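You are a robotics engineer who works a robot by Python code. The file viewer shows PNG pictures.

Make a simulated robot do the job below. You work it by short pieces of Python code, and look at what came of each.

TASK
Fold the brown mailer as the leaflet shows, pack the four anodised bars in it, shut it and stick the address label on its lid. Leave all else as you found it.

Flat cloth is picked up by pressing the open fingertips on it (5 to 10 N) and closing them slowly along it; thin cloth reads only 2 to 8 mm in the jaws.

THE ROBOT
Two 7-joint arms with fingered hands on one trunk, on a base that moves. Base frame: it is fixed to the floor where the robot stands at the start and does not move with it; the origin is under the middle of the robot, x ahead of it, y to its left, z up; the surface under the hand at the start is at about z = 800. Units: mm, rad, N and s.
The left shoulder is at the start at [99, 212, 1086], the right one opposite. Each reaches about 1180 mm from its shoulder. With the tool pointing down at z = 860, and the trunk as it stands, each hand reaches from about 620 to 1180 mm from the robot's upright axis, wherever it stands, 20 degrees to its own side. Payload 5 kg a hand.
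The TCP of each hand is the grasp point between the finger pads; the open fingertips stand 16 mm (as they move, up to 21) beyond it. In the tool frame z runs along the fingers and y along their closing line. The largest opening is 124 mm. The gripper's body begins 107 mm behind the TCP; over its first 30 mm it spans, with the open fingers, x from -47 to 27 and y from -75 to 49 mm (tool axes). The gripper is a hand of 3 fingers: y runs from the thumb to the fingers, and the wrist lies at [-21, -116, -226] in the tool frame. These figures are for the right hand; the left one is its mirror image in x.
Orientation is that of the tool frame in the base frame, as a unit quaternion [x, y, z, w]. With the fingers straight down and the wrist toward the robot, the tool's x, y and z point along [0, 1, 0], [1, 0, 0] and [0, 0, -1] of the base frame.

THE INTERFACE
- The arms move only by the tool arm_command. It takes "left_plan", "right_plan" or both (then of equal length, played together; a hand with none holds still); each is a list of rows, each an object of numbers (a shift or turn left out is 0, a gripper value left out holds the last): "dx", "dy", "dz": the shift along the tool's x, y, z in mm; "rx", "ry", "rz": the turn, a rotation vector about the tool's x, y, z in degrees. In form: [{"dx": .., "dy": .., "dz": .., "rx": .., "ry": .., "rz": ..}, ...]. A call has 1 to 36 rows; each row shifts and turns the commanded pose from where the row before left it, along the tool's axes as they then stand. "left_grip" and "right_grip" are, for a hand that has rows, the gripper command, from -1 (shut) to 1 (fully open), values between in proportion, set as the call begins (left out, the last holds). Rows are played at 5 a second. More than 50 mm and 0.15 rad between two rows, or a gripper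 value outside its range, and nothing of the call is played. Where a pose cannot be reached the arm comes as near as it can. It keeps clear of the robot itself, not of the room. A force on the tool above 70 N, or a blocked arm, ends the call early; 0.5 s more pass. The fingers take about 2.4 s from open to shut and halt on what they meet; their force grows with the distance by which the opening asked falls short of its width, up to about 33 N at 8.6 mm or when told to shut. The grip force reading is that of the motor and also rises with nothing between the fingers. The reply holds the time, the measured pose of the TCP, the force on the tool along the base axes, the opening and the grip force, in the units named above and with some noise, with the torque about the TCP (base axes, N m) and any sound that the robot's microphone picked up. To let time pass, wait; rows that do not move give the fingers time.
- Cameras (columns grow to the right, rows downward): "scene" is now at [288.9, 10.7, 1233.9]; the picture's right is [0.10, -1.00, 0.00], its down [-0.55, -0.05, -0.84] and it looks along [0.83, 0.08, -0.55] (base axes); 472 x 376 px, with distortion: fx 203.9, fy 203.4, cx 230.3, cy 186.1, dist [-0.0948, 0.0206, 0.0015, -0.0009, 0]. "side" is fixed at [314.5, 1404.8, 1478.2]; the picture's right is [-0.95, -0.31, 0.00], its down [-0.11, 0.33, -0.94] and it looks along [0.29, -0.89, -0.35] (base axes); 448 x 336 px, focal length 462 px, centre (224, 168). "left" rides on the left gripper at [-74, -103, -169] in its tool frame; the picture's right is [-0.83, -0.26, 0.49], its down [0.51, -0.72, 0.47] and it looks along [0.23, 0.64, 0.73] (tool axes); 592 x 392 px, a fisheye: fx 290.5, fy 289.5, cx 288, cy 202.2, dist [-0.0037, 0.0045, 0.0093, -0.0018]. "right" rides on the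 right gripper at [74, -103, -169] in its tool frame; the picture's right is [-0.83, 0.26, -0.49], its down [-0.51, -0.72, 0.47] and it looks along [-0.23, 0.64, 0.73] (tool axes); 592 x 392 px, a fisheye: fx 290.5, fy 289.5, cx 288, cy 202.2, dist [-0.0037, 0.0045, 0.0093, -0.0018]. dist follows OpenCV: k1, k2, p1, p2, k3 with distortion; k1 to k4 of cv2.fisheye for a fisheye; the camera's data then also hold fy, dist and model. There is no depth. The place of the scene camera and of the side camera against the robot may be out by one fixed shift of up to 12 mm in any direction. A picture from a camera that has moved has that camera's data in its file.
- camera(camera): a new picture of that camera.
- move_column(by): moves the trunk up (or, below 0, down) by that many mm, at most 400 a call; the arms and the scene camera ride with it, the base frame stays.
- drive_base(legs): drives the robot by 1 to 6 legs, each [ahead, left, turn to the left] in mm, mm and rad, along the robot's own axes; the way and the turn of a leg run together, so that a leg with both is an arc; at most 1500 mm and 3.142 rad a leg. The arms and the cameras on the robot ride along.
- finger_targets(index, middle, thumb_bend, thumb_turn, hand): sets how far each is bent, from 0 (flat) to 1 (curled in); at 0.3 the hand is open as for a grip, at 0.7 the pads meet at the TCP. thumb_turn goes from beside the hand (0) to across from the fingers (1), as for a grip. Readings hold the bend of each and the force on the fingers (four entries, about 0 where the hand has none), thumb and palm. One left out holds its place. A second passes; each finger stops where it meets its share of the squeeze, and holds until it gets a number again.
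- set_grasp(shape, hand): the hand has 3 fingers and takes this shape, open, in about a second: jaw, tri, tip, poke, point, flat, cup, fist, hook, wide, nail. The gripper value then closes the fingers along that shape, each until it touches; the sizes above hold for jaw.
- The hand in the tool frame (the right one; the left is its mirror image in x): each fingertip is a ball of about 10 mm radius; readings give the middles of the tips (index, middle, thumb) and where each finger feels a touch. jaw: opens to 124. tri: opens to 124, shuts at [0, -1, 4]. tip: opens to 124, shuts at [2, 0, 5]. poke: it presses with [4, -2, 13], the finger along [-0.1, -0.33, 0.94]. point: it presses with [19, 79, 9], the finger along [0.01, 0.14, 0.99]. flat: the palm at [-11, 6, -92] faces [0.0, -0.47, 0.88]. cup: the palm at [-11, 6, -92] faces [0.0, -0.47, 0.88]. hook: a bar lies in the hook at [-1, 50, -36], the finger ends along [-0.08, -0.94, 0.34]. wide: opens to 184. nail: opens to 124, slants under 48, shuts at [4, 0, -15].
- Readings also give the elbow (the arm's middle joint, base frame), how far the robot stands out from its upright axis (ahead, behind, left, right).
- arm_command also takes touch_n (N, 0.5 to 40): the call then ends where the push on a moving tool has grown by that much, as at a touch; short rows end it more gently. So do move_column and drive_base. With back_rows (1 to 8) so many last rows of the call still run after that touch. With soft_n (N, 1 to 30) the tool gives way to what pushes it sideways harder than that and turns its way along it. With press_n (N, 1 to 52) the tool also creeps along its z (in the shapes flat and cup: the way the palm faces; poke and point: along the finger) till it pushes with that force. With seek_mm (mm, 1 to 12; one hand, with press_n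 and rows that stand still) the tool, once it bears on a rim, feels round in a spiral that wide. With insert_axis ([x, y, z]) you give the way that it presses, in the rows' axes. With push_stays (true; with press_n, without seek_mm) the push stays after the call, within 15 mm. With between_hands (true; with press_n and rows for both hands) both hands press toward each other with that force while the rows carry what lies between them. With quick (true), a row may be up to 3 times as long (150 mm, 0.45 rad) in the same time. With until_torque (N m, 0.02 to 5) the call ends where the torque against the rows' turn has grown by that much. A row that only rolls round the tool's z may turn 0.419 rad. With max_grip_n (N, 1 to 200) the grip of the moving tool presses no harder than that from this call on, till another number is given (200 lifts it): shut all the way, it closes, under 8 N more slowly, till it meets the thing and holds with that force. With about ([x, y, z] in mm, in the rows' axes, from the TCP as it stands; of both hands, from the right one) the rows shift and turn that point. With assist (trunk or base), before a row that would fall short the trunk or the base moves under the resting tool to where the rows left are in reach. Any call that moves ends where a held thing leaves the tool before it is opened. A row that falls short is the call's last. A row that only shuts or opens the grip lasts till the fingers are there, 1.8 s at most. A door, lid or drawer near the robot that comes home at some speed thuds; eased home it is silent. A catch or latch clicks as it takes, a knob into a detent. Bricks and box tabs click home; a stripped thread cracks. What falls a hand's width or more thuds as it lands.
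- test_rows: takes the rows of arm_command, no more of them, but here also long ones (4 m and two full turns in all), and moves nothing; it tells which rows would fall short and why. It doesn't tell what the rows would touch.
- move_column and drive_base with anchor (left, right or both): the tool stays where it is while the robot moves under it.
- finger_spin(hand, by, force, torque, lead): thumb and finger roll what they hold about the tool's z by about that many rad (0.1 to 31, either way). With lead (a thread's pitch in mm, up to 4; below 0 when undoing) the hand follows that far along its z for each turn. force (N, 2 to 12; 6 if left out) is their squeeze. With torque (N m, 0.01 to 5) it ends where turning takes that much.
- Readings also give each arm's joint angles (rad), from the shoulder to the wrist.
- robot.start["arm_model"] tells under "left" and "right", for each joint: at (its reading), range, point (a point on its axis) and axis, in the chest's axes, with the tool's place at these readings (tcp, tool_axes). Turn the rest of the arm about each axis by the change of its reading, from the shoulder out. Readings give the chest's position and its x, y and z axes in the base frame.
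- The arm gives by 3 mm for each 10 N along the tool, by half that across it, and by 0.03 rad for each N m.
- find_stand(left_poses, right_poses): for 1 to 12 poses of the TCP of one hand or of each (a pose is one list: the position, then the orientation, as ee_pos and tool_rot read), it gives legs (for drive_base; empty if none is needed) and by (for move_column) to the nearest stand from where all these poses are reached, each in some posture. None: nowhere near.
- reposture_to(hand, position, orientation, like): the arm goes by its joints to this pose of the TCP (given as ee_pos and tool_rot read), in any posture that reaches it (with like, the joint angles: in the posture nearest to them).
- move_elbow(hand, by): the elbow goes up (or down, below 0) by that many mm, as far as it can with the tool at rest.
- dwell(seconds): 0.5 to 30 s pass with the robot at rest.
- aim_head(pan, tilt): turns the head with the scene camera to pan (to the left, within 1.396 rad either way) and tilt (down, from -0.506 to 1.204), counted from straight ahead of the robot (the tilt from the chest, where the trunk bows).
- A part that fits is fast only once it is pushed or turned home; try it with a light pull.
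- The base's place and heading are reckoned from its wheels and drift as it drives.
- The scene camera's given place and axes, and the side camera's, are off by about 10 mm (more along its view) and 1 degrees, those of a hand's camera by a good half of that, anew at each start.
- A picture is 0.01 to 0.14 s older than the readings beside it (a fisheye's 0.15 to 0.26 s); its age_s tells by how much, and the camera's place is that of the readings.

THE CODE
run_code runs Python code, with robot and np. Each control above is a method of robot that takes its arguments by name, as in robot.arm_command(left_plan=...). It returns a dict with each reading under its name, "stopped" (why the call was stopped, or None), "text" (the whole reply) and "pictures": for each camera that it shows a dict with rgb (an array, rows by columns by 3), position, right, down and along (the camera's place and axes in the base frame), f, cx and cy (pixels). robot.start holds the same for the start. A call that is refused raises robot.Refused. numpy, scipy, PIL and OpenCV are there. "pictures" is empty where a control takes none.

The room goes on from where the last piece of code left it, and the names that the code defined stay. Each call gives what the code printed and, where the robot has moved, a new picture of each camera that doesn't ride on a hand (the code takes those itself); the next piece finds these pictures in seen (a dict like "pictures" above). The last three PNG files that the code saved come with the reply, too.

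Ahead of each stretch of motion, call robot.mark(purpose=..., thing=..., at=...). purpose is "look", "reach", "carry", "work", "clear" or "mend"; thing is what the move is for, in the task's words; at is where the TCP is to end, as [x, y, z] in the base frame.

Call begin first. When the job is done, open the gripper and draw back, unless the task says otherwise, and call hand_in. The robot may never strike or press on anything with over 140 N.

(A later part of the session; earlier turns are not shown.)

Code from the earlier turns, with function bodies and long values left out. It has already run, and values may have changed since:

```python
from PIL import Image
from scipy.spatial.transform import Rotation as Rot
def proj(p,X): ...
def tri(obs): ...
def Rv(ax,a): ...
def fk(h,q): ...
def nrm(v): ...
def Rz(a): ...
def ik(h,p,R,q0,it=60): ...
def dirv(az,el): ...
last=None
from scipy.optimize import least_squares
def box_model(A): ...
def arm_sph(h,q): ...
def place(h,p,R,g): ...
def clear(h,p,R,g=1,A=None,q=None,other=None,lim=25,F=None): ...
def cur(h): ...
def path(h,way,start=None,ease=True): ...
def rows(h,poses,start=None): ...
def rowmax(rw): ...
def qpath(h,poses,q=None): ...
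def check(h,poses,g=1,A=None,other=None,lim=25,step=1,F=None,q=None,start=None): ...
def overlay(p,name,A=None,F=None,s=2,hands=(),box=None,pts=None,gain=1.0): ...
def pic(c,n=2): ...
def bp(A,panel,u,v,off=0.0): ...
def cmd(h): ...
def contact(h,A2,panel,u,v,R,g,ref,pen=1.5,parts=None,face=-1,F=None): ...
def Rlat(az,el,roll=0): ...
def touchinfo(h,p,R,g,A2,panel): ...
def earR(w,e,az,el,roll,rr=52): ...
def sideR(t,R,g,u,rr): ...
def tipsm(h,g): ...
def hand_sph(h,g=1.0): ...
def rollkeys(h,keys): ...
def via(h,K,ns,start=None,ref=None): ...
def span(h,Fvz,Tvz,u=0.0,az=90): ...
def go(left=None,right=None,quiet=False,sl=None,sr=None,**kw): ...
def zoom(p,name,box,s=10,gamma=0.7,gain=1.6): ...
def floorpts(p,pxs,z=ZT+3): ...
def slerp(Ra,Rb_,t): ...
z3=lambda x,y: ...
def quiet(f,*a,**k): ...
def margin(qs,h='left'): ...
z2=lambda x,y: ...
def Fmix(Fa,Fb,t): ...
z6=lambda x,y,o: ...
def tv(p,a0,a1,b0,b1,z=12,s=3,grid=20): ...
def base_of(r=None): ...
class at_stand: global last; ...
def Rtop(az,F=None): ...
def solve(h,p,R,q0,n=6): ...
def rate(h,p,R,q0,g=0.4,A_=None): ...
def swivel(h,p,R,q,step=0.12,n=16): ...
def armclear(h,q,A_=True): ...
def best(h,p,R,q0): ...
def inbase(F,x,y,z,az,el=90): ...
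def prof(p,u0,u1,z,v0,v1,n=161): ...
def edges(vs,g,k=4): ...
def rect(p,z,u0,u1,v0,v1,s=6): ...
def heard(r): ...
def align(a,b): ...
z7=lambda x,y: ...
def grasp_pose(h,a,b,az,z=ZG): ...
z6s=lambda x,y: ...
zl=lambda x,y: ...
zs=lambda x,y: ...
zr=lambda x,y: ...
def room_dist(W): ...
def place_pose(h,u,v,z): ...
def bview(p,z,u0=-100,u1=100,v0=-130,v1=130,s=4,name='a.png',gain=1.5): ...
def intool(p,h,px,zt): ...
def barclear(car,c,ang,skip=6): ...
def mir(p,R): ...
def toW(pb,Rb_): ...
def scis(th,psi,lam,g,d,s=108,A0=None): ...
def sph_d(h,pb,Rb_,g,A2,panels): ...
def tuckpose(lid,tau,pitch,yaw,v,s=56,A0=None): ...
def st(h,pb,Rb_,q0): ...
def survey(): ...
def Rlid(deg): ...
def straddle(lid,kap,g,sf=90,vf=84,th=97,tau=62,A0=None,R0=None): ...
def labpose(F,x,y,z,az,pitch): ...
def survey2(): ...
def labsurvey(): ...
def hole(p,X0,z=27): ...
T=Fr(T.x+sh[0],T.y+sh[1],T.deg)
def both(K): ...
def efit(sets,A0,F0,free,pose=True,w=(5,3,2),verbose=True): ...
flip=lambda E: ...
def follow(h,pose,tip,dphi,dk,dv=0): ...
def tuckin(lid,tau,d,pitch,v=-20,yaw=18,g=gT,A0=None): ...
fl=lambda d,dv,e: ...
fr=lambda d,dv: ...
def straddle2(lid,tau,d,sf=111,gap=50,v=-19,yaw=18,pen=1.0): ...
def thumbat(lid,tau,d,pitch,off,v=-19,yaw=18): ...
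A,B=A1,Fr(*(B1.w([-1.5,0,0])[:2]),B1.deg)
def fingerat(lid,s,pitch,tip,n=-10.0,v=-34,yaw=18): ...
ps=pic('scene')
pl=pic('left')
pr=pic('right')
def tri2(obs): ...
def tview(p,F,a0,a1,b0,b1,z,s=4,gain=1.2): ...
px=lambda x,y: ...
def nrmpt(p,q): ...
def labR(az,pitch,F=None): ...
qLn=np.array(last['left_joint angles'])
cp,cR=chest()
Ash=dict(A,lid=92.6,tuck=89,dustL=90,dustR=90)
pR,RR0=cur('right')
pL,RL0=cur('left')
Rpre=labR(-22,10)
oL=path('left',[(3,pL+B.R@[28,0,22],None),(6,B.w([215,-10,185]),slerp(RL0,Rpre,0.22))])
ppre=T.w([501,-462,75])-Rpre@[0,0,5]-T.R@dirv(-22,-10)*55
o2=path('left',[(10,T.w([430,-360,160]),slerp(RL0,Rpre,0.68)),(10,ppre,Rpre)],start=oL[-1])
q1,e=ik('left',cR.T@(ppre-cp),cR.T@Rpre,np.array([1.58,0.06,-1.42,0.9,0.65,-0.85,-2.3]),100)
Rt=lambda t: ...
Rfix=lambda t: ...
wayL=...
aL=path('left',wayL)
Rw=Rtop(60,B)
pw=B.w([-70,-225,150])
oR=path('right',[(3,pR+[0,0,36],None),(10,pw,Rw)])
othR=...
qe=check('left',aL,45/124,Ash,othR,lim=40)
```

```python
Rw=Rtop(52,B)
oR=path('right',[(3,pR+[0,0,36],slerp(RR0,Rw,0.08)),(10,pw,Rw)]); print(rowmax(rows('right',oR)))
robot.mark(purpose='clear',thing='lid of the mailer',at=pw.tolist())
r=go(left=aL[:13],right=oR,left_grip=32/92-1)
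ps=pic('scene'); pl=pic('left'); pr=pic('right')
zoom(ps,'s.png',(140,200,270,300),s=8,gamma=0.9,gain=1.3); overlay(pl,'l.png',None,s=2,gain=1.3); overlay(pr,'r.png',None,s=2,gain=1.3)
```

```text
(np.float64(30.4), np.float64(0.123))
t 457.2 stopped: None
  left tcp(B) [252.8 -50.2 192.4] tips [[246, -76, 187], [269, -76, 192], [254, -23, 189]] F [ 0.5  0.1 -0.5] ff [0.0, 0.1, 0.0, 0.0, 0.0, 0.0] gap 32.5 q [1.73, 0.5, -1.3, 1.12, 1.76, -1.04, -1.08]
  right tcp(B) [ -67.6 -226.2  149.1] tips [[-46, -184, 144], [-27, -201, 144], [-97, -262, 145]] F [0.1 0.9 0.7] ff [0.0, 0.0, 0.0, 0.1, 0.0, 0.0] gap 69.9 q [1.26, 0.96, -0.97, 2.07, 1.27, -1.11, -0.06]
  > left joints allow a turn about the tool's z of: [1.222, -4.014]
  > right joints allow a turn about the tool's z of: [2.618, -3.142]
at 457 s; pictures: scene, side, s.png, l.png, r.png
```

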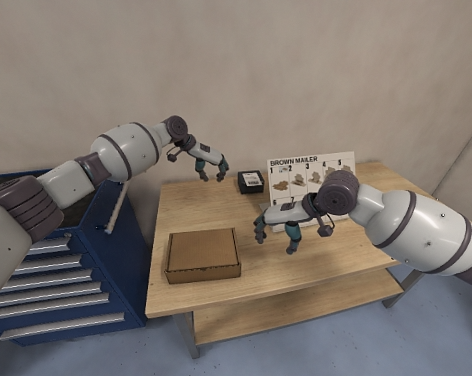

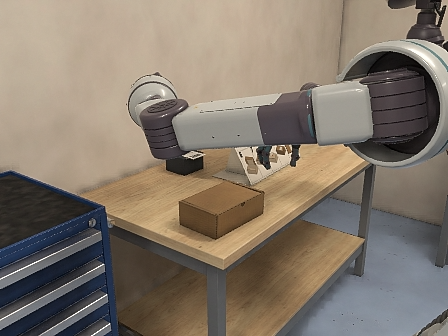

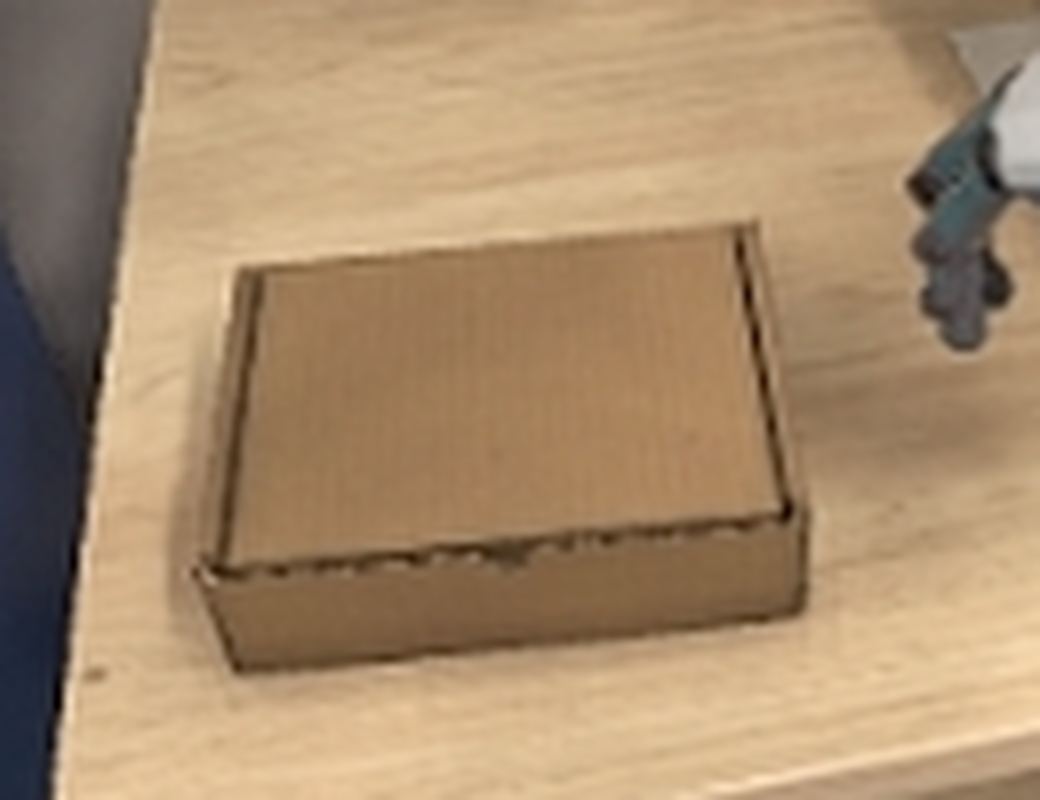

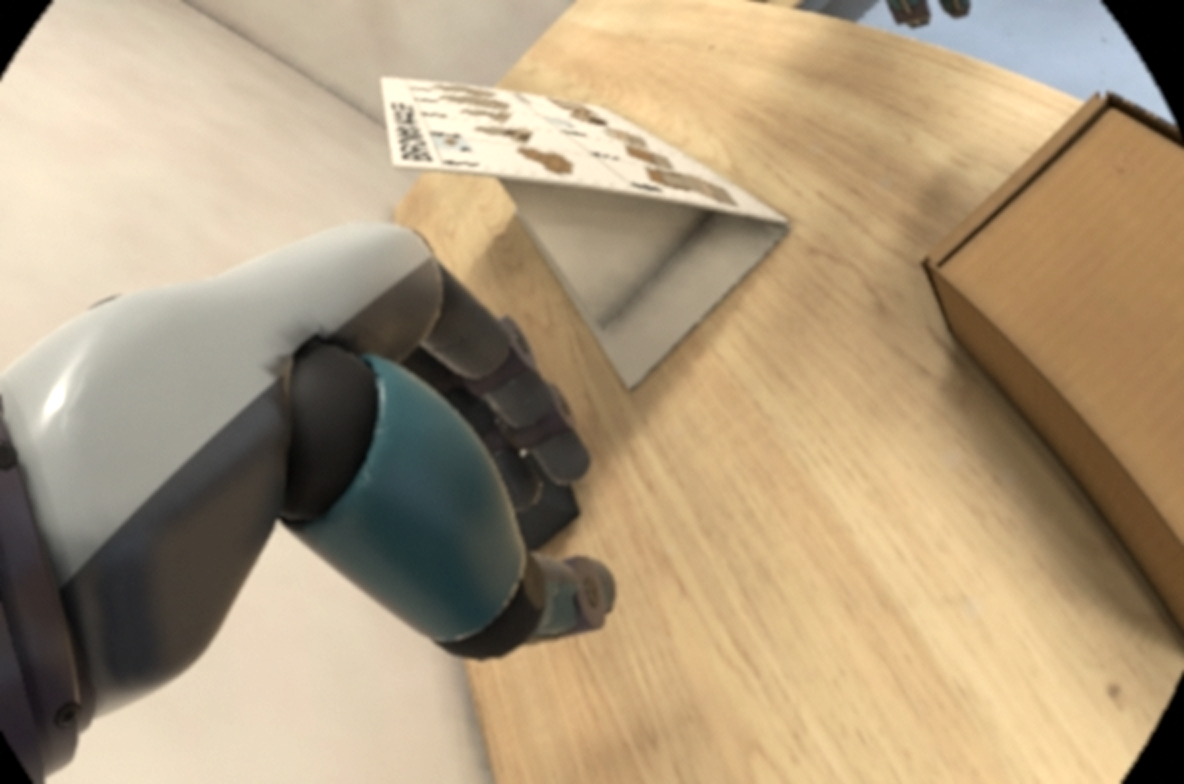

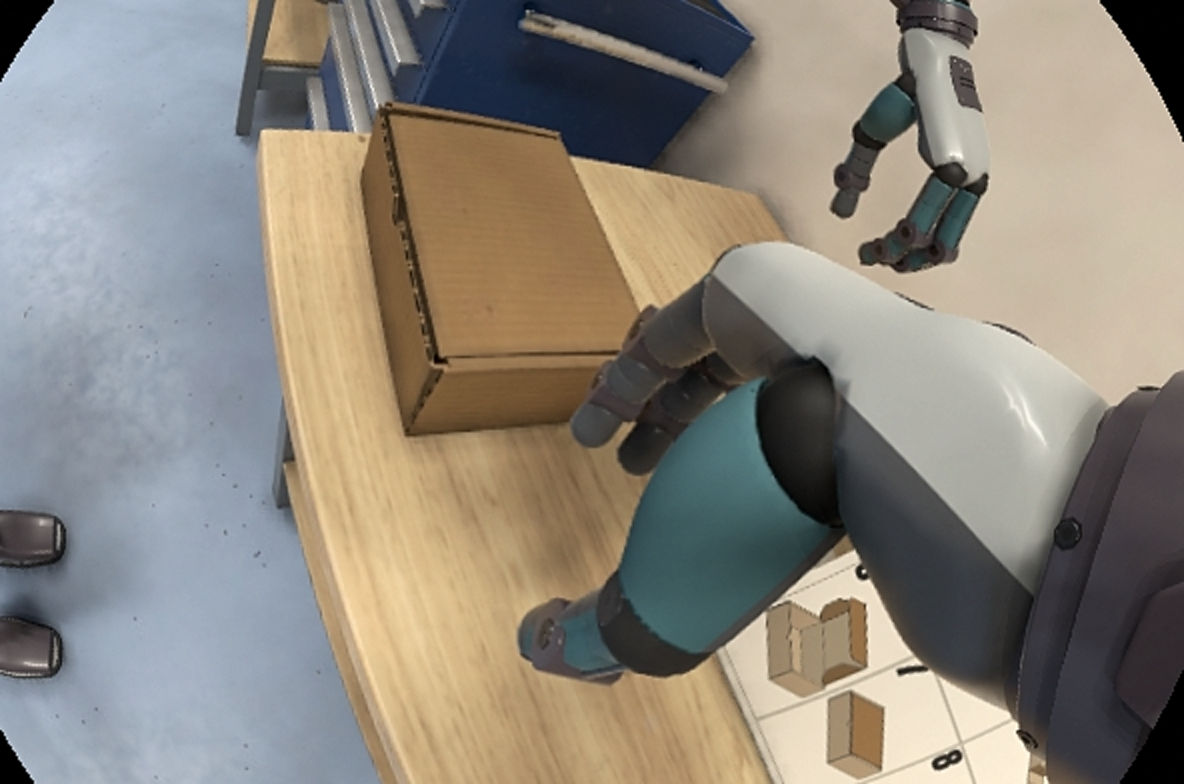

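```python
ESf=[('front',(-76,115),(-76,-115)),('front',(-80,115.5),(-159,115.5)),('front',(-80,-115.5),(-159,-115.5)),('outR',(-79,-200),(79,-200)),('outL',(-79,200),(79,200)),('back',(159,110),(159,-110))]
ERf=[('front',(-76,115),(-76,-115)),('outR',(-79,-118),(20,-118)),('outL',(-79,200),(79,200)),('back',(159,110),(159,-60)),('front',(-80,115.5),(-159,115.5))]
ELf=[('outR',(-79,-200),(79,-200)),('back',(76,-110),(76,60)),('back',(159,-110),(159,40))]
A1,B1=efit([(ps,ESf),(pr,ERf),(pl,ELf)],dict(Ash,back=89,lid=91,front=88),B,['back','front'],w=(6,4,3))
overlay(pr,'r.png',A1,F=B1,s=3,gain=1.3,box=(150,30,350,240)); PSH={'scene':ps,'right':pr,'left':pl}
robot.mark(purpose='reach',thing='address label',at=T.w([501,-462,75]).tolist())
r=go(left=aL[13:],sl=aL[12])
pl=pic('left'); pr=pic('right')
LAB2=np.array([[491,-433.5,75],[488,-509,75],[604,-437,75],[601,-513,75]])
overlay(pl,'l.png',None,s=2,gain=1.3,pts=T.w(LAB2),hands=('left',))
Image.fromarray(tview(pl,T,460,640,-560,-400,75,4)).save('a.png')
```

```text
shift [-2.8 -1.2] 0.7 {'back': 92.1, 'front': 85.0} res [ 0.2  0.6 -1.4  1.6 -1.1  0.5  0.5 -0.7 -0.3  0.9 -0.1  0.6  0.7  0.4]
t 461.1 stopped: None
  left tcp(B) [ 300.3 -221.7   85.9] tips [[303, -214, 60], [296, -237, 60], [308, -224, 111]] F [-0.2 -0.3  0.2] ff [0.1, 0.1, 0.0, 0.0, 0.0, 0.0] gap 32.5 q [1.8, 0.16, -1.88, 1.14, 0.79, -0.8, -1.89]
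  right tcp(B) [ -67.5 -226.4  149.4] tips [[-46, -184, 145], [-27, -201, 144], [-97, -262, 146]] F [-0.3 -0.5 -0.2] ff [0.0, 0.1, 0.0, 0.0, 0.0, 0.0] gap 69.9 q [1.26, 0.96, -0.96, 2.07, 1.28, -1.12, -0.05]
  > left joints allow a turn about the tool's z of: [0.524, -4.014]
at 461 s; pictures: scene, side, r.png, l.png, a.png
```

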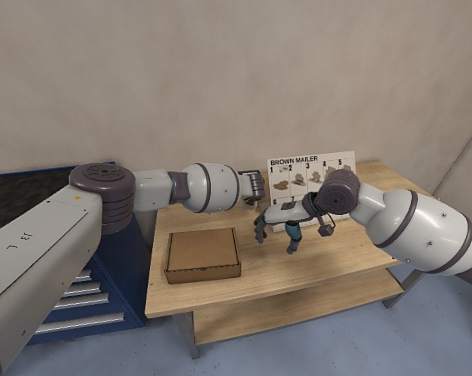

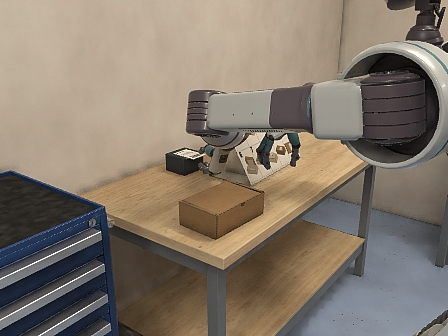

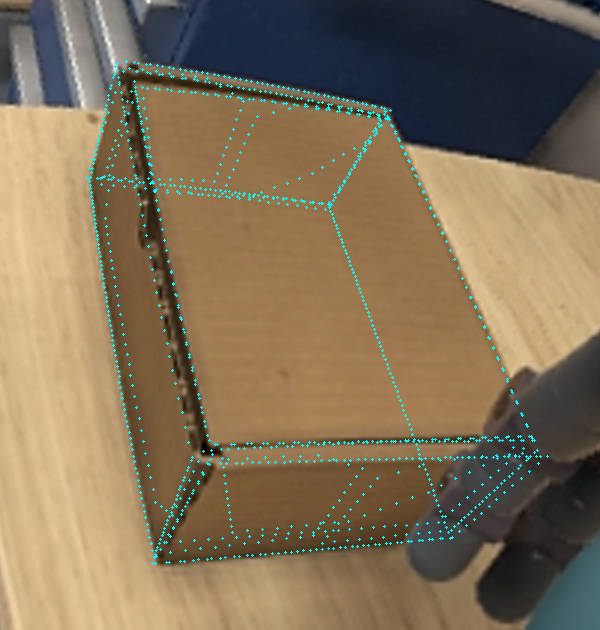

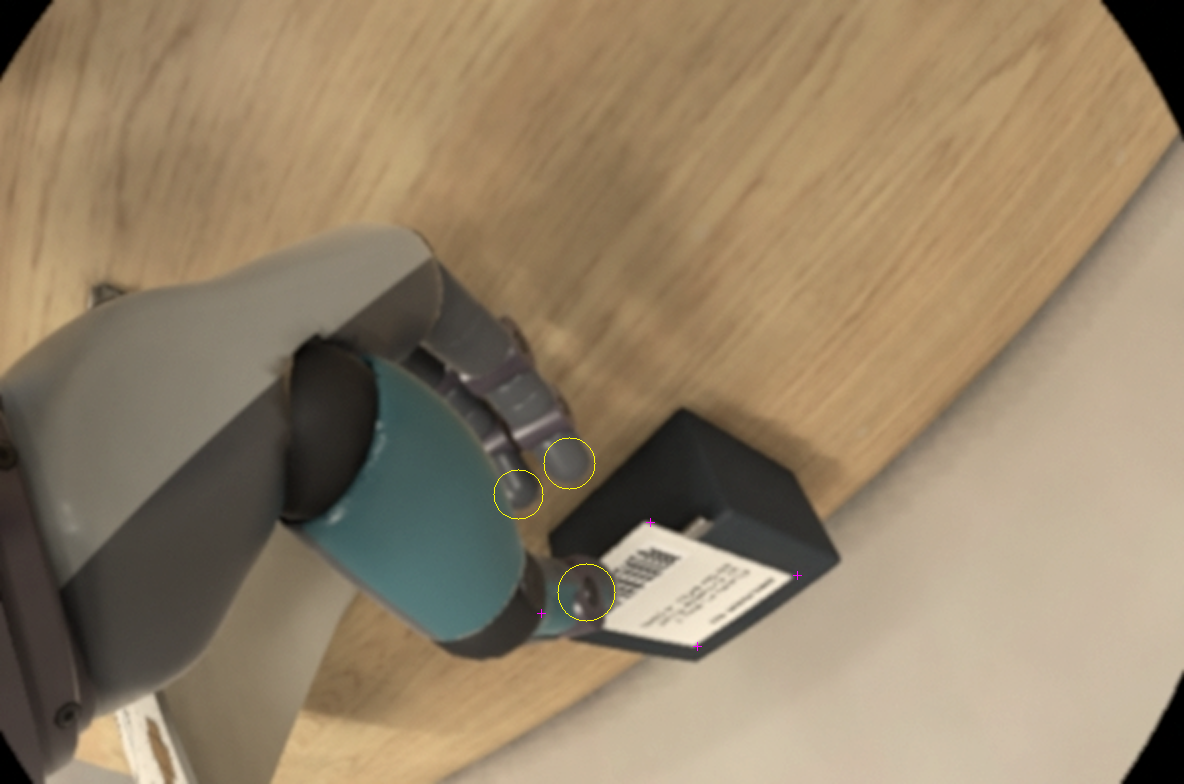

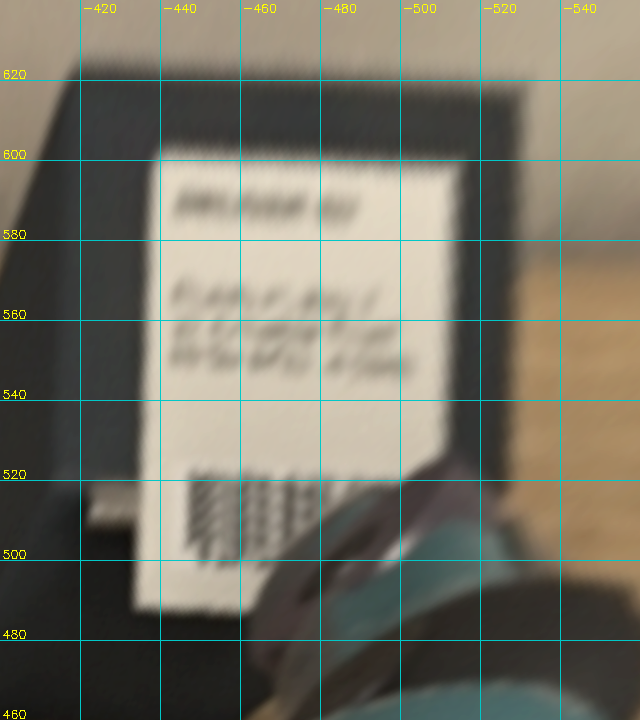

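```python
A,B=dict(A1,lid=88),B1; Ash=A; PG=box_model(A)
pgl=T.w([499.5,-466,75.5])-Rpre@[0,1,5]
d=T.R@dirv(-22,0)
ap=path('left',[(2,pgl-d*28,Rpre),(3,pgl,Rpre)])
print([np.round(T.l(np.array(last['left_fingertips'])@R.T+p)).tolist() for p,R in ap[-1:]])
check('left',ap,32/124,None,None,lim=25)
robot.mark(purpose='reach',thing='address label',at=pgl.tolist())
r=go(left=ap)
pl=pic('left'); overlay(pl,'l.png',None,s=4,gain=1.3,box=(200,160,440,360))
Image.fromarray(tview(pl,T,460,640,-560,-400,75,4)).save('a.png')
pr=pic('right'); overlay(pr,'r.png',None,s=2,gain=1.3)
```

```text
[[[498.0, -457.0, 51.0], [490.0, -480.0, 52.0], [503.0, -467.0, 102.0]]]
left 5 rows, max (np.float64(15.6), np.float64(0.002))
   0 ['bench:mid:25', 'label:idx_tip:22']  
   1 ['bench:idx:21', 'label:thb_tip:14']  
   2 ['bench:idx:21', 'disp:idx_tip:24', 'label:idx_tip:13']  
   3 ['bench:idx:21', 'disp:idx_tip:14', 'label:idx_tip:12']  
   4 ['bench:idx:21', 'disp:idx_tip:9', 'label:idx_tip:12']  
   q end [ 1.77  0.04 -1.86  0.86  0.93 -0.7  -2.07] elbow [ 56. -70. 382.]
t 462.6 stopped: None
  left tcp(B) [ 347.7 -248.3   77.4] tips [[350, -241, 51], [343, -264, 52], [355, -251, 103]] F [-0.3 -0.6  0.3] ff [0.0, 0.0, 0.0, 0.0, 0.0, 0.0] gap 32.5 q [1.77, 0.04, -1.85, 0.86, 0.92, -0.71, -2.08]
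  right tcp(B) [ -67.4 -224.3  149.3] tips [[-46, -182, 144], [-26, -199, 144], [-97, -260, 145]] F [ 0.6 -0.5  1.1] ff [0.0, 0.1, 0.1, 0.1, 0.0, 0.0] gap 69.9 q [1.26, 0.96, -0.96, 2.07, 1.28, -1.12, -0.05]
  > left joints allow a turn about the tool's z of: [0.524, -1.92]
at 463 s; pictures: scene, side, l.png, a.png, r.png
```

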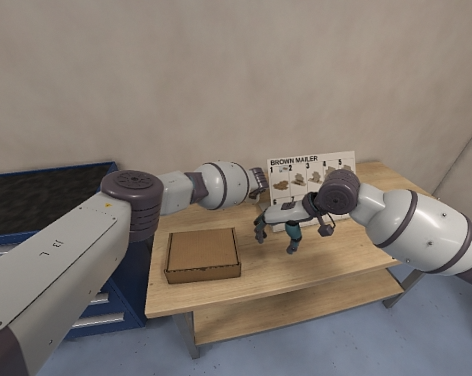

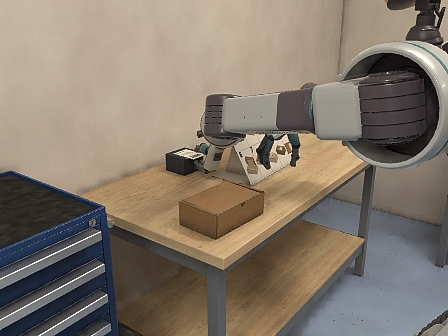

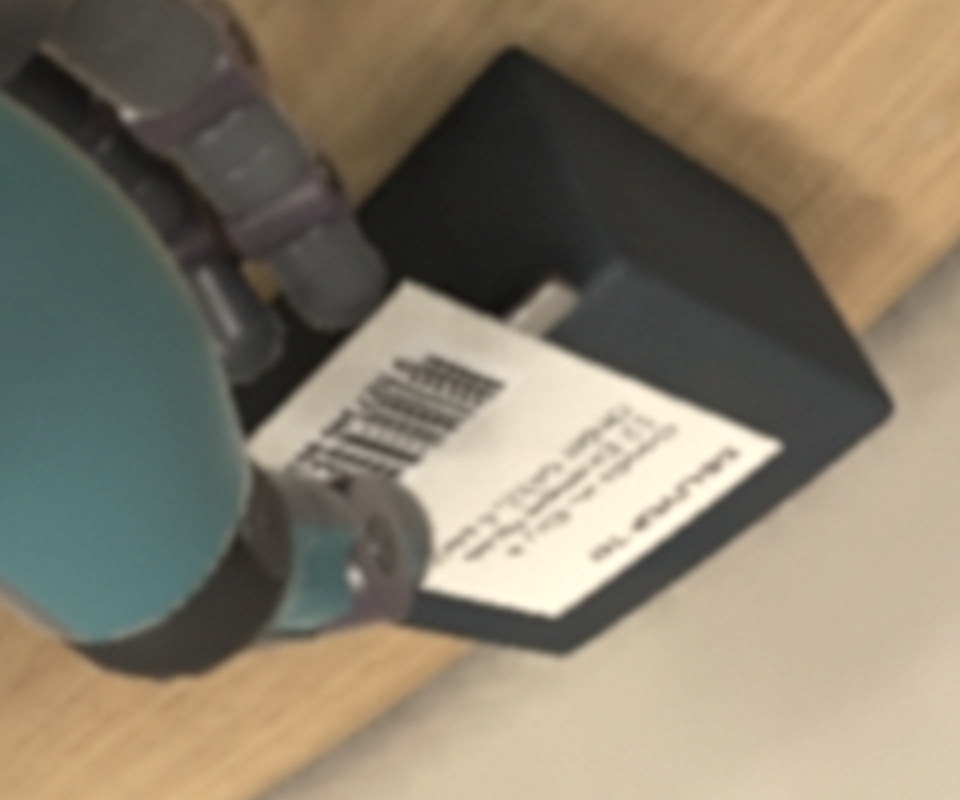

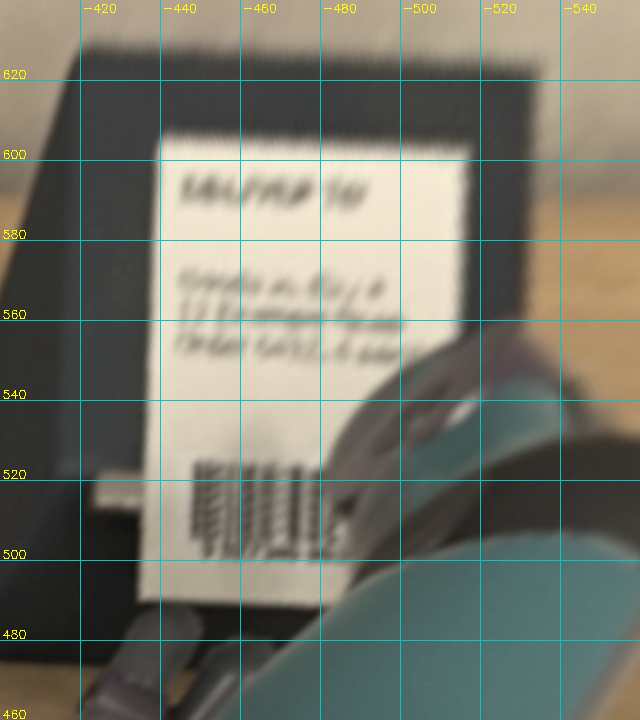

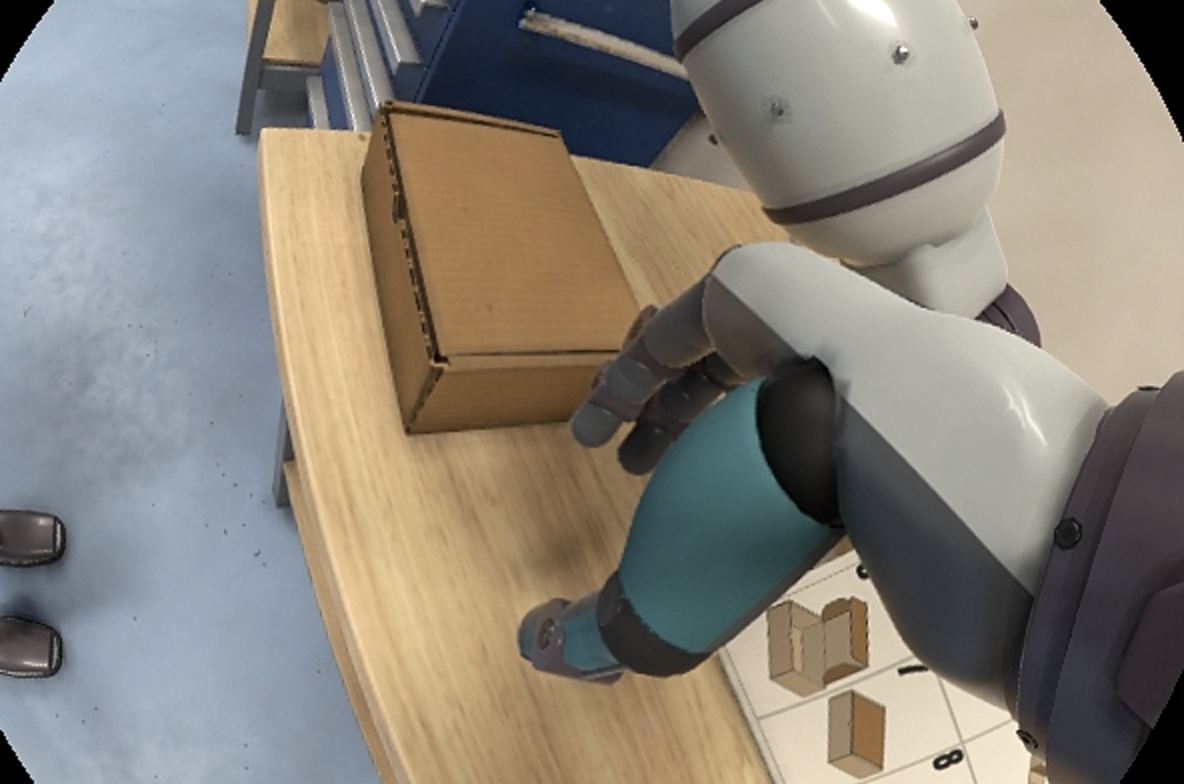

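```python
pg2=pgl+T.R@[1.5,0,0]
r=go(left=[(pg2,Rpre)]*6,sl=(pgl,Rpre),left_grip=-1,max_grip_n=12)
pl=pic('left'); overlay(pl,'l.png',None,s=4,gain=1.3,box=(200,160,440,360))
p,R=cur('left'); print(np.round(T.l(np.array(last['left_fingertips'])@R.T+p),1))
```

```text
t 464.3 stopped: None
  left tcp(B) [ 348.7 -246.    76.9] tips [[356, -239, 68], [348, -262, 71], [355, -248, 87]] F [0.2 1.1 0.3] ff [0.7, 0.7, 0.1, 0.0, 1.4, 0.1] gap 0.0 q [1.76, 0.04, -1.85, 0.86, 0.92, -0.7, -2.09]
  right tcp(B) [ -67.4 -224.3  149.2] tips [[-46, -182, 144], [-26, -199, 144], [-97, -260, 145]] F [-0.8 -0.1  0.7] ff [0.1, 0.0, 0.1, 0.1, 0.0, 0.0] gap 69.9 q [1.26, 0.96, -0.96, 2.07, 1.28, -1.12, -0.05]
  > left_mean force: [0.18, 0.04, -0.04]
  > left_touch: [[-9.1, -0.1, 3.6], [15.0, -2.4, 3.0], [0.2, -1.4, 6.2]]
  > right_mean force: [0.22, -0.14, 0.09]
  > left joints allow a turn about the tool's z of: [0.524, -1.92]
[[ 503.  -458.    67.8]
 [ 493.6 -480.3   70.6]
 [ 501.4 -466.6   87. ]]
at 464 s; pictures: scene, side, l.png
```

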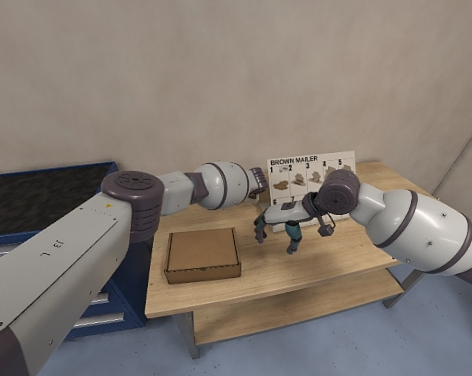

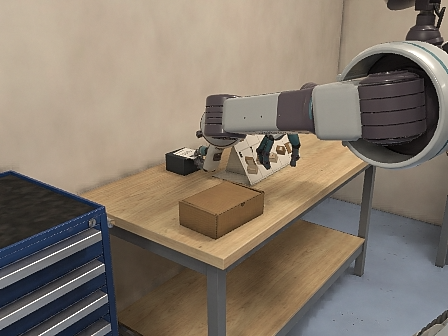

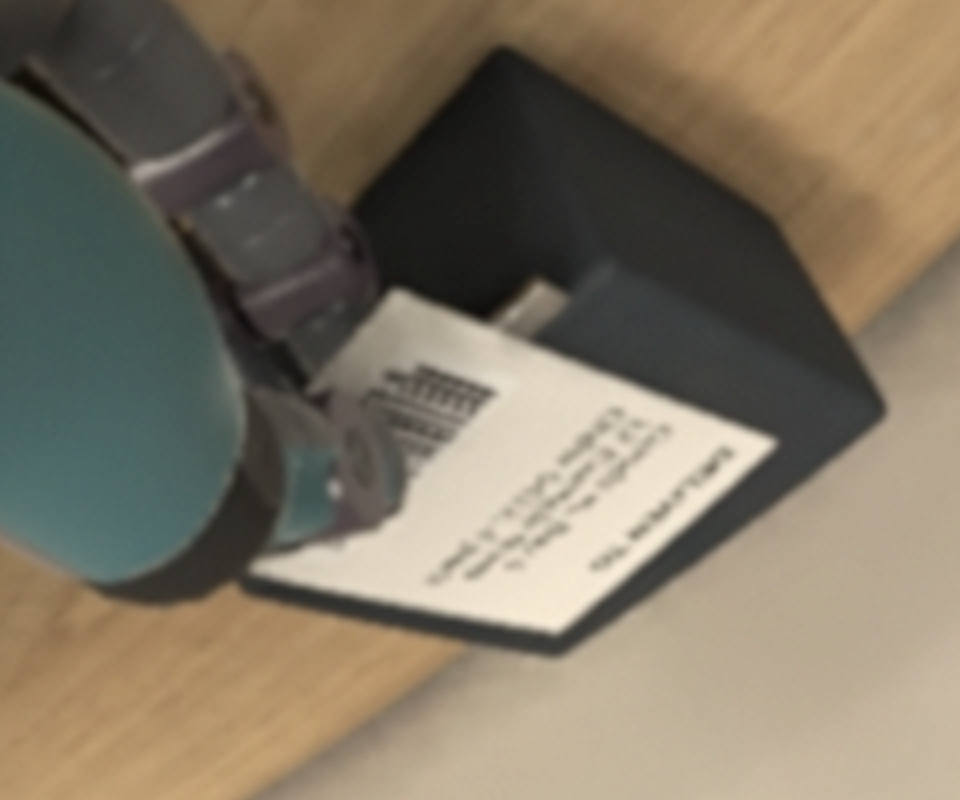

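```python
p0,R0=cur('left')
robot.mark(purpose='carry',thing='address label',at=B.w([-45,-15,112]).tolist())
up_=path('left',[(3,p0+T.R@[-14,3,14],None),(4,p0+T.R@[-55,28,50],None)])
r=go(left=up_)
pl=pic('left'); overlay(pl,'l.png',None,s=4,gain=1.3,box=(200,160,440,360))
ps=pic('scene'); sd=pic('side'); zoom(sd,'z.png',(150,120,260,200),s=9,gamma=0.9,gain=1.2)
```

```text
t 466.1 stopped: None
  left tcp(B) [ 290.9 -223.4  127.2] tips [[296, -215, 121], [289, -238, 122], [297, -225, 137]] F [-0.4  0.1 -0.2] ff [5.4, 3.4, 0.0, 0.0, 8.9, 0.1] gap 0.6 q [1.85, 0.19, -1.86, 1.22, 0.82, -0.84, -1.9]
  right tcp(B) [ -68.  -224.1  149.1] tips [[-46, -182, 144], [-27, -199, 144], [-98, -260, 145]] F [ 0.7 -0.3  0.8] ff [0.0, 0.0, 0.1, 0.0, 0.0, 0.0] gap 69.9 q [1.26, 0.96, -0.97, 2.07, 1.28, -1.11, -0.06]
  > left_touch: [[-9.2, -1.6, 3.2], [15.5, -1.3, 3.1], [0.1, -2.1, 3.8]]
  > left joints allow a turn about the tool's z of: [0.873, -4.014]
at 466 s; pictures: scene, side, l.png, z.png
```

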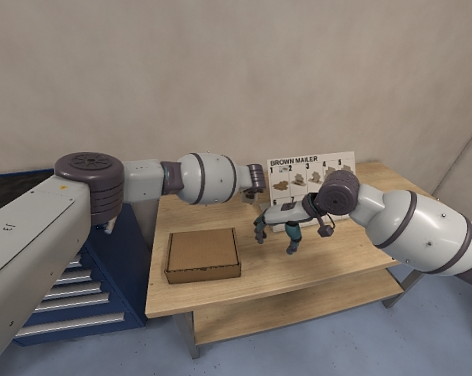

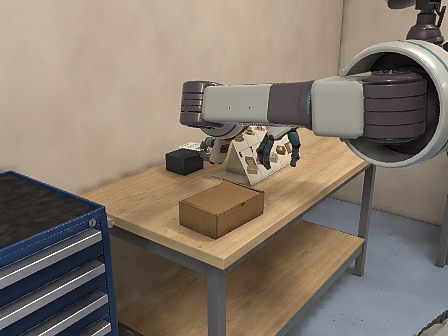

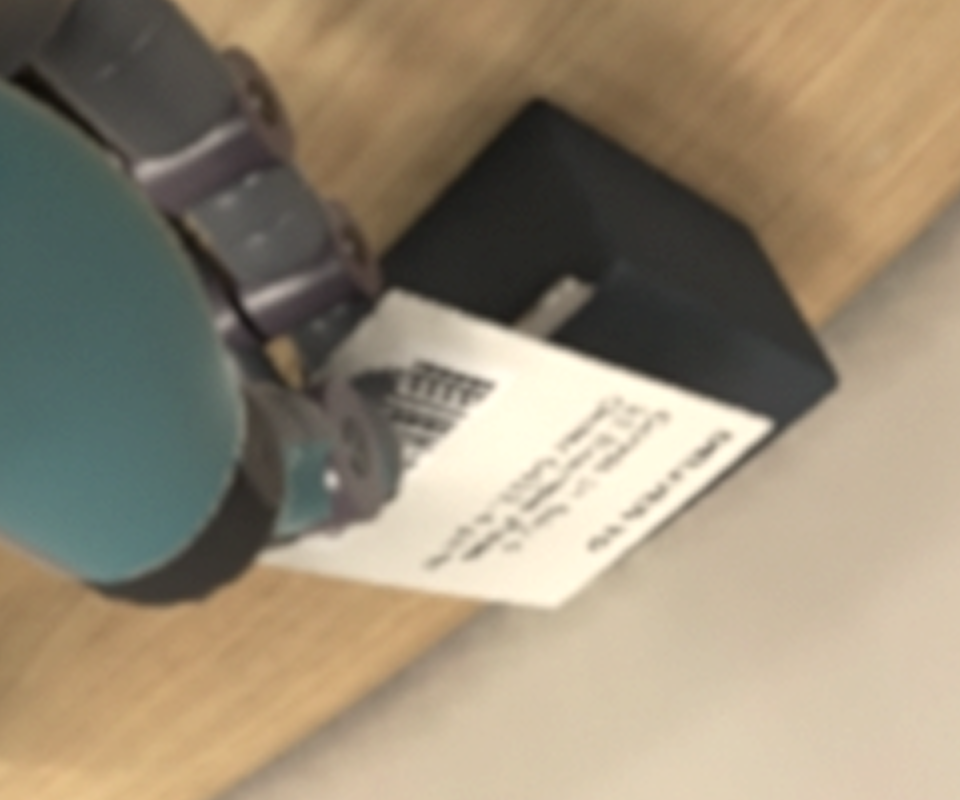

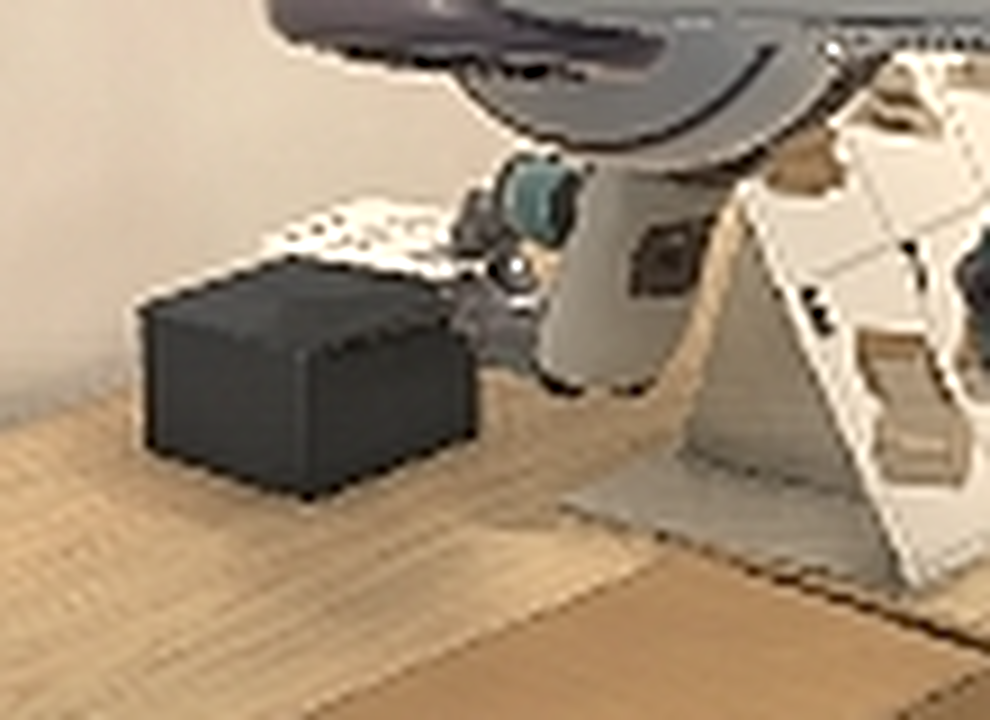

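```python
LW,LL=76.5,114.5
def labfit(pl,px,edge_pts,x0=None):
    p,R=cur('left'); tch=np.array(last['left_touch'],float).mean(0)
    cs={'FL':(0,LW/2),'FR':(0,-LW/2),'BL':(LL,LW/2),'BR':(LL,-LW/2)}
    Rl0=R.T@T.R@Rz(np.radians(-2)); o0=np.array([0,0,5.])-Rl0@[12,5,0]
    def un(x): return o0+x[:3],Rot.from_rotvec(x[3:]).as_matrix()@Rl0
    def W(x,a,b): o,Rl=un(x); return p+R@(o+Rl@[a,b,0])
    def f(x):
        e=[]
        for k,q in px.items(): e+=list(proj(pl,W(x,*cs[k]))[0]-q)
        for (k1,k2),q in edge_pts:
            c=np.array([proj(pl,W(x,*(np.array(cs[k1])*(1-t)+np.array(cs[k2])*t)))[0] for t in np.linspace(0,1,200)])
            i=min(np.linalg.norm(c-q,axis=1).argmin(),198); tg=nrm(np.r_[c[i+1]-c[i],0]); e.append(tg[0]*(q-c[i])[1]-tg[1]*(q-c[i])[0])
        o,Rl=un(x); e.append(0.7*((tch-o)@Rl[:,2]))
        return e
    s=least_squares(f,np.zeros(6),x_scale=[1,1,1,.01,.01,.01]); print('res',np.round(s.fun,2)); return un(s.x)
cq=lambda x,y:np.array([200+(x+.5)/4-.5,160+(y+.5)/4-.5])
oLab,RLab=labfit(pl,{'FL':cq(395,289),'BL':cq(773,422),'BR':cq(556,610)},[(('FR','BR'),cq(275,565)),(('FL','FR'),cq(325,362))])
p,R=cur('left'); Rw_=T.R.T@R@RLab
print('origin',np.round(oLab,1),'pinch in label',np.round(RLab.T@(np.array(last['left_touch'],float)-oLab).T,1).T.tolist(),'label ypr',np.round(Rot.from_matrix(Rw_).as_euler('ZYX',degrees=True),1))
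def layp(tilt,h,uF=58.5,v=-19.5):
    "hand pose with the label's far edge h over the lid"
    Rl=B.R@Rv([0,1,0],np.radians(tilt)); far=B.w([uF,v,ZL+h]); R=Rl@RLab.T
    return far-Rl@[LL,0,0]-R@oLab,R
print(np.round(bp(A,'lid',170,0)),np.round(bp(A,'lid',300,0)))
ZL=83.0
qLn=np.array(last['left_joint angles'])
for tilt in (17,20,23):
    p,R=layp(tilt,0); q,e,m=solve('left',p,R,qLn,n=12); print(tilt,np.round(B.l(p)),np.round(q,2),round(e),round(m,2),clear('left',p,R,0.0,A,q,None,15))
```

```text
res [-0.26 -0.35  0.3   0.14 -0.27 -0.29 -0.32  0.42  0.22]
origin [ 7.5 -1.  -1.8] pinch in label [[10.7, 13.7, 1.0], [1.7, -9.2, -0.9], [8.0, 4.8, 0.8]] label ypr [-1.2  3.4 -2.7]
[64.  0. 83.] [-66.   0.  83.]
17 [-47. -13. 115.] [ 1.9   0.77 -1.97  2.29  0.71 -1.16 -1.61] 0 0.22 ['front:idx:-5', 'lid:idx:-2', 'tuck:idx:-2']
20 [-45. -13. 120.] [ 1.93  0.78 -1.95  2.28  0.81 -1.14 -1.66] 0 0.23 ['front:idx:3', 'lid:idx:4', 'tuck:idx:4']
23 [-43. -13. 125.] [ 1.95  0.78 -1.93  2.26  0.9  -1.12 -1.7 ] 0 0.25 ['front:idx:10', 'lid:idx:11', 'tuck:idx:11']
at 466 s; pictures: none, as the robot has not moved
```

```python
p0,R0=cur('left'); pP,RP=layp(20,7)
cL=path('left',[(6,B.w([150,-90,175]),slerp(R0,RP,0.35)),(7,pP+B.R@[5,-2,42],slerp(R0,RP,0.9)),(4,pP,RP)])
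Rpr=Rtop(70,B); pW=B.w([40,-135,150])
cR_=[cur('right')]*9+path('right',[(8,pW,Rpr)])
def labpts(p,R): return np.array([p+R@(oLab+RLab@[a,b,0]) for a in (0,LL/2,LL) for b in (-LW/2,0,LW/2)])
qsR=qpath('right',cR_)
othR=[np.vstack([place('right',*cR_[i],0.3)[0],arm_sph('right',qsR[i][0])]) for i in range(len(cL))]
check('left',cL,0.0,A,othR,lim=30); check('right',cR_,0.3,A,None,lim=25)
print('label min z',[round(B.l(labpts(*k))[:,2].min()) for k in cL],'leaflet',min(round(room_dist(labpts(*k))['leaflet'].min()) for k in cL),'right hand',min(round((np.linalg.norm(labpts(*k)[:,None]-o[None,:,:3],axis=2)-o[None,:,3]).min()) for k,o in zip(cL,othR)))
pPress=B.w([46,-20,100]); print(clear('right',pPress,Rpr,0.0,None,solve('right',pPress,Rpr,qsR[-1][0])[0],np.vstack([place('left',pP,RP,0)[0],arm_sph('left',qpath('left',cL)[-1][0])]),60))
```

```text
left 17 rows, max (np.float64(44.3), np.float64(0.028))
   14 ['front:idx:29']  
   15 ['front:idx:15', 'lid:idx:17', 'tuck:idx:17']  
   16 ['front:idx:9', 'lid:idx:11', 'tuck:idx:11']  
   q end [ 1.94  0.78 -1.95  2.29  0.82 -1.14 -1.66] elbow [ 17. 273. 464.]
right 17 rows, max (np.float64(25.7), np.float64(0.061))
   q end [ 1.41  0.64 -1.03  1.7   1.43 -1.21 -0.47] elbow [-184. -703.  290.]
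label min z [123, 130, 140, 149, 156, 157, 155, 152, 148, 145, 141, 138, 135, 126, 111, 96, 90] leaflet 79 right hand 51
['other:thb:52']
at 466 s; pictures: none, as the robot has not moved
```

```python
robot.mark(purpose='carry',thing='address label',at=layp(20,1)[0].tolist())
r=go(left=cL,right=cR_,right_grip=-0.96)
ps=pic('scene'); pl=pic('left'); pr=pic('right')
LP=labpts(*cur('left'))[[0,2,6,8]]; print(np.round(B.l(LP),1))
overlay(pl,'l.png',A,s=2,gain=1.1,pts=LP); overlay(pr,'r.png',A,s=2,gain=1.2,pts=LP)
```

```text
t 470.0 stopped: None
  left tcp(B) [-46.8 -13.4 124.9] tips [[-43, -5, 118], [-51, -28, 120], [-39, -16, 133]] F [-0.2  0.7  1. ] ff [5.5, 3.4, 0.0, 0.0, 8.9, 0.0] gap 0.7 q [1.94, 0.78, -1.95, 2.28, 0.82, -1.14, -1.65]
  right tcp(B) [  40.3 -134.5  148.6] tips [[36, -121, 144], [59, -130, 144], [37, -146, 146]] F [ 0.4 -0.4  0.8] ff [0.0, 0.0, 0.0, 0.0, 0.0, 0.0] gap 3.3 q [1.41, 0.64, -1.03, 1.7, 1.44, -1.21, -0.48]
  > left_touch: [[-9.3, -0.7, 2.5], [14.7, -0.7, 3.7], [0.1, -2.0, 4.4]]
  > left joints allow a turn about the tool's z of: [1.745, -3.142]
  > right joints allow a turn about the tool's z of: [3.142, -2.618]
[[-50.4 -58.2 127.2]
 [-50.6  18.3 127. ]
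 [ 57.2 -58.   88. ]
 [ 57.   18.5  87.8]]
at 470 s; pictures: scene, side, l.png, r.png
```

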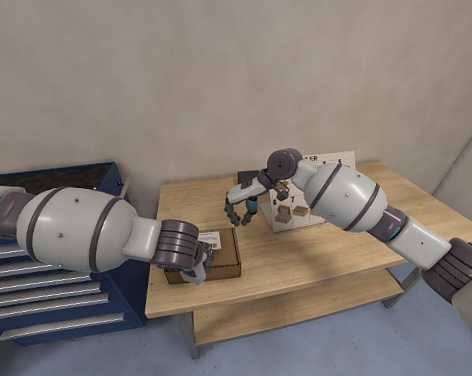

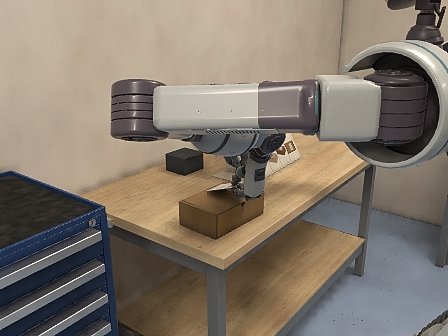

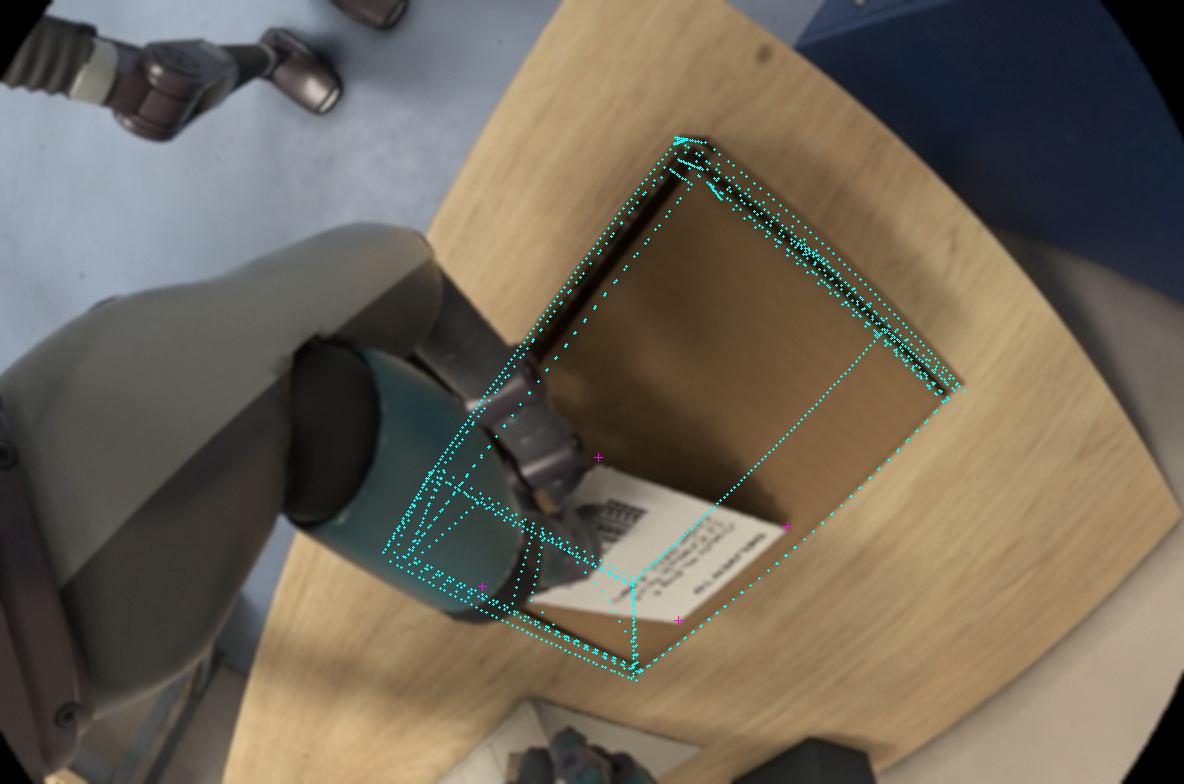

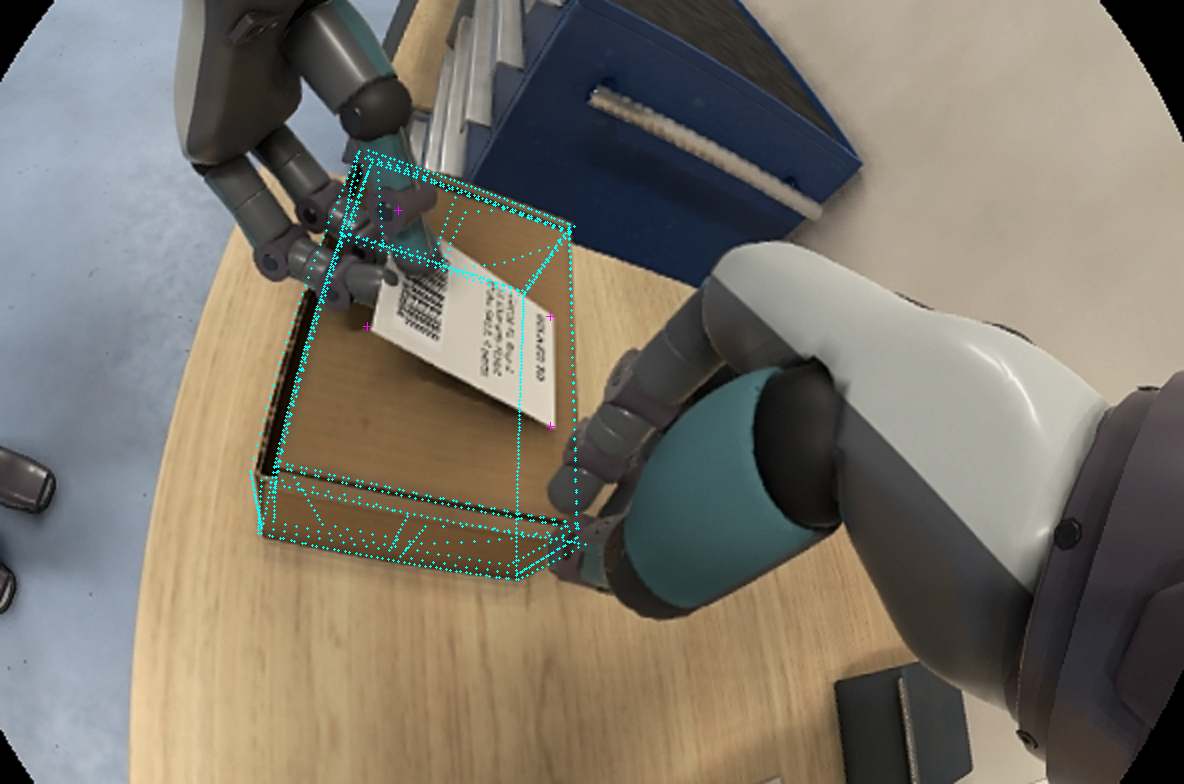

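```python
h2=lambda x,y:(x/2-.25,y/2-.25)
for k,ol,orr in (('BL',(787,527),(555,318)),('BR',(679,622),(555,430))):
    X,e=tri([(pl,np.array(h2(*ol))),(pr,np.array(h2(*orr)))]); print(k,np.round(B.l(X),1),e)
Image.fromarray(np.hstack([tview(pr,B,-110,110,-140,140,84,3),tview(pl,B,-110,110,-140,140,84,3)])).save('a.png')
zoom(pr,'z.png',(130,90,300,230),s=6,gamma=0.8,gain=1.3)
```

```text
BL [59.3 17.6 87.3] [array([1. , 0.8]), array([-1. ,  0.2])]
BR [ 59.6 -59.7  87.6] [array([0.4, 0.3]), array([-0.4,  0.1])]
at 470 s; pictures: a.png, z.png
```

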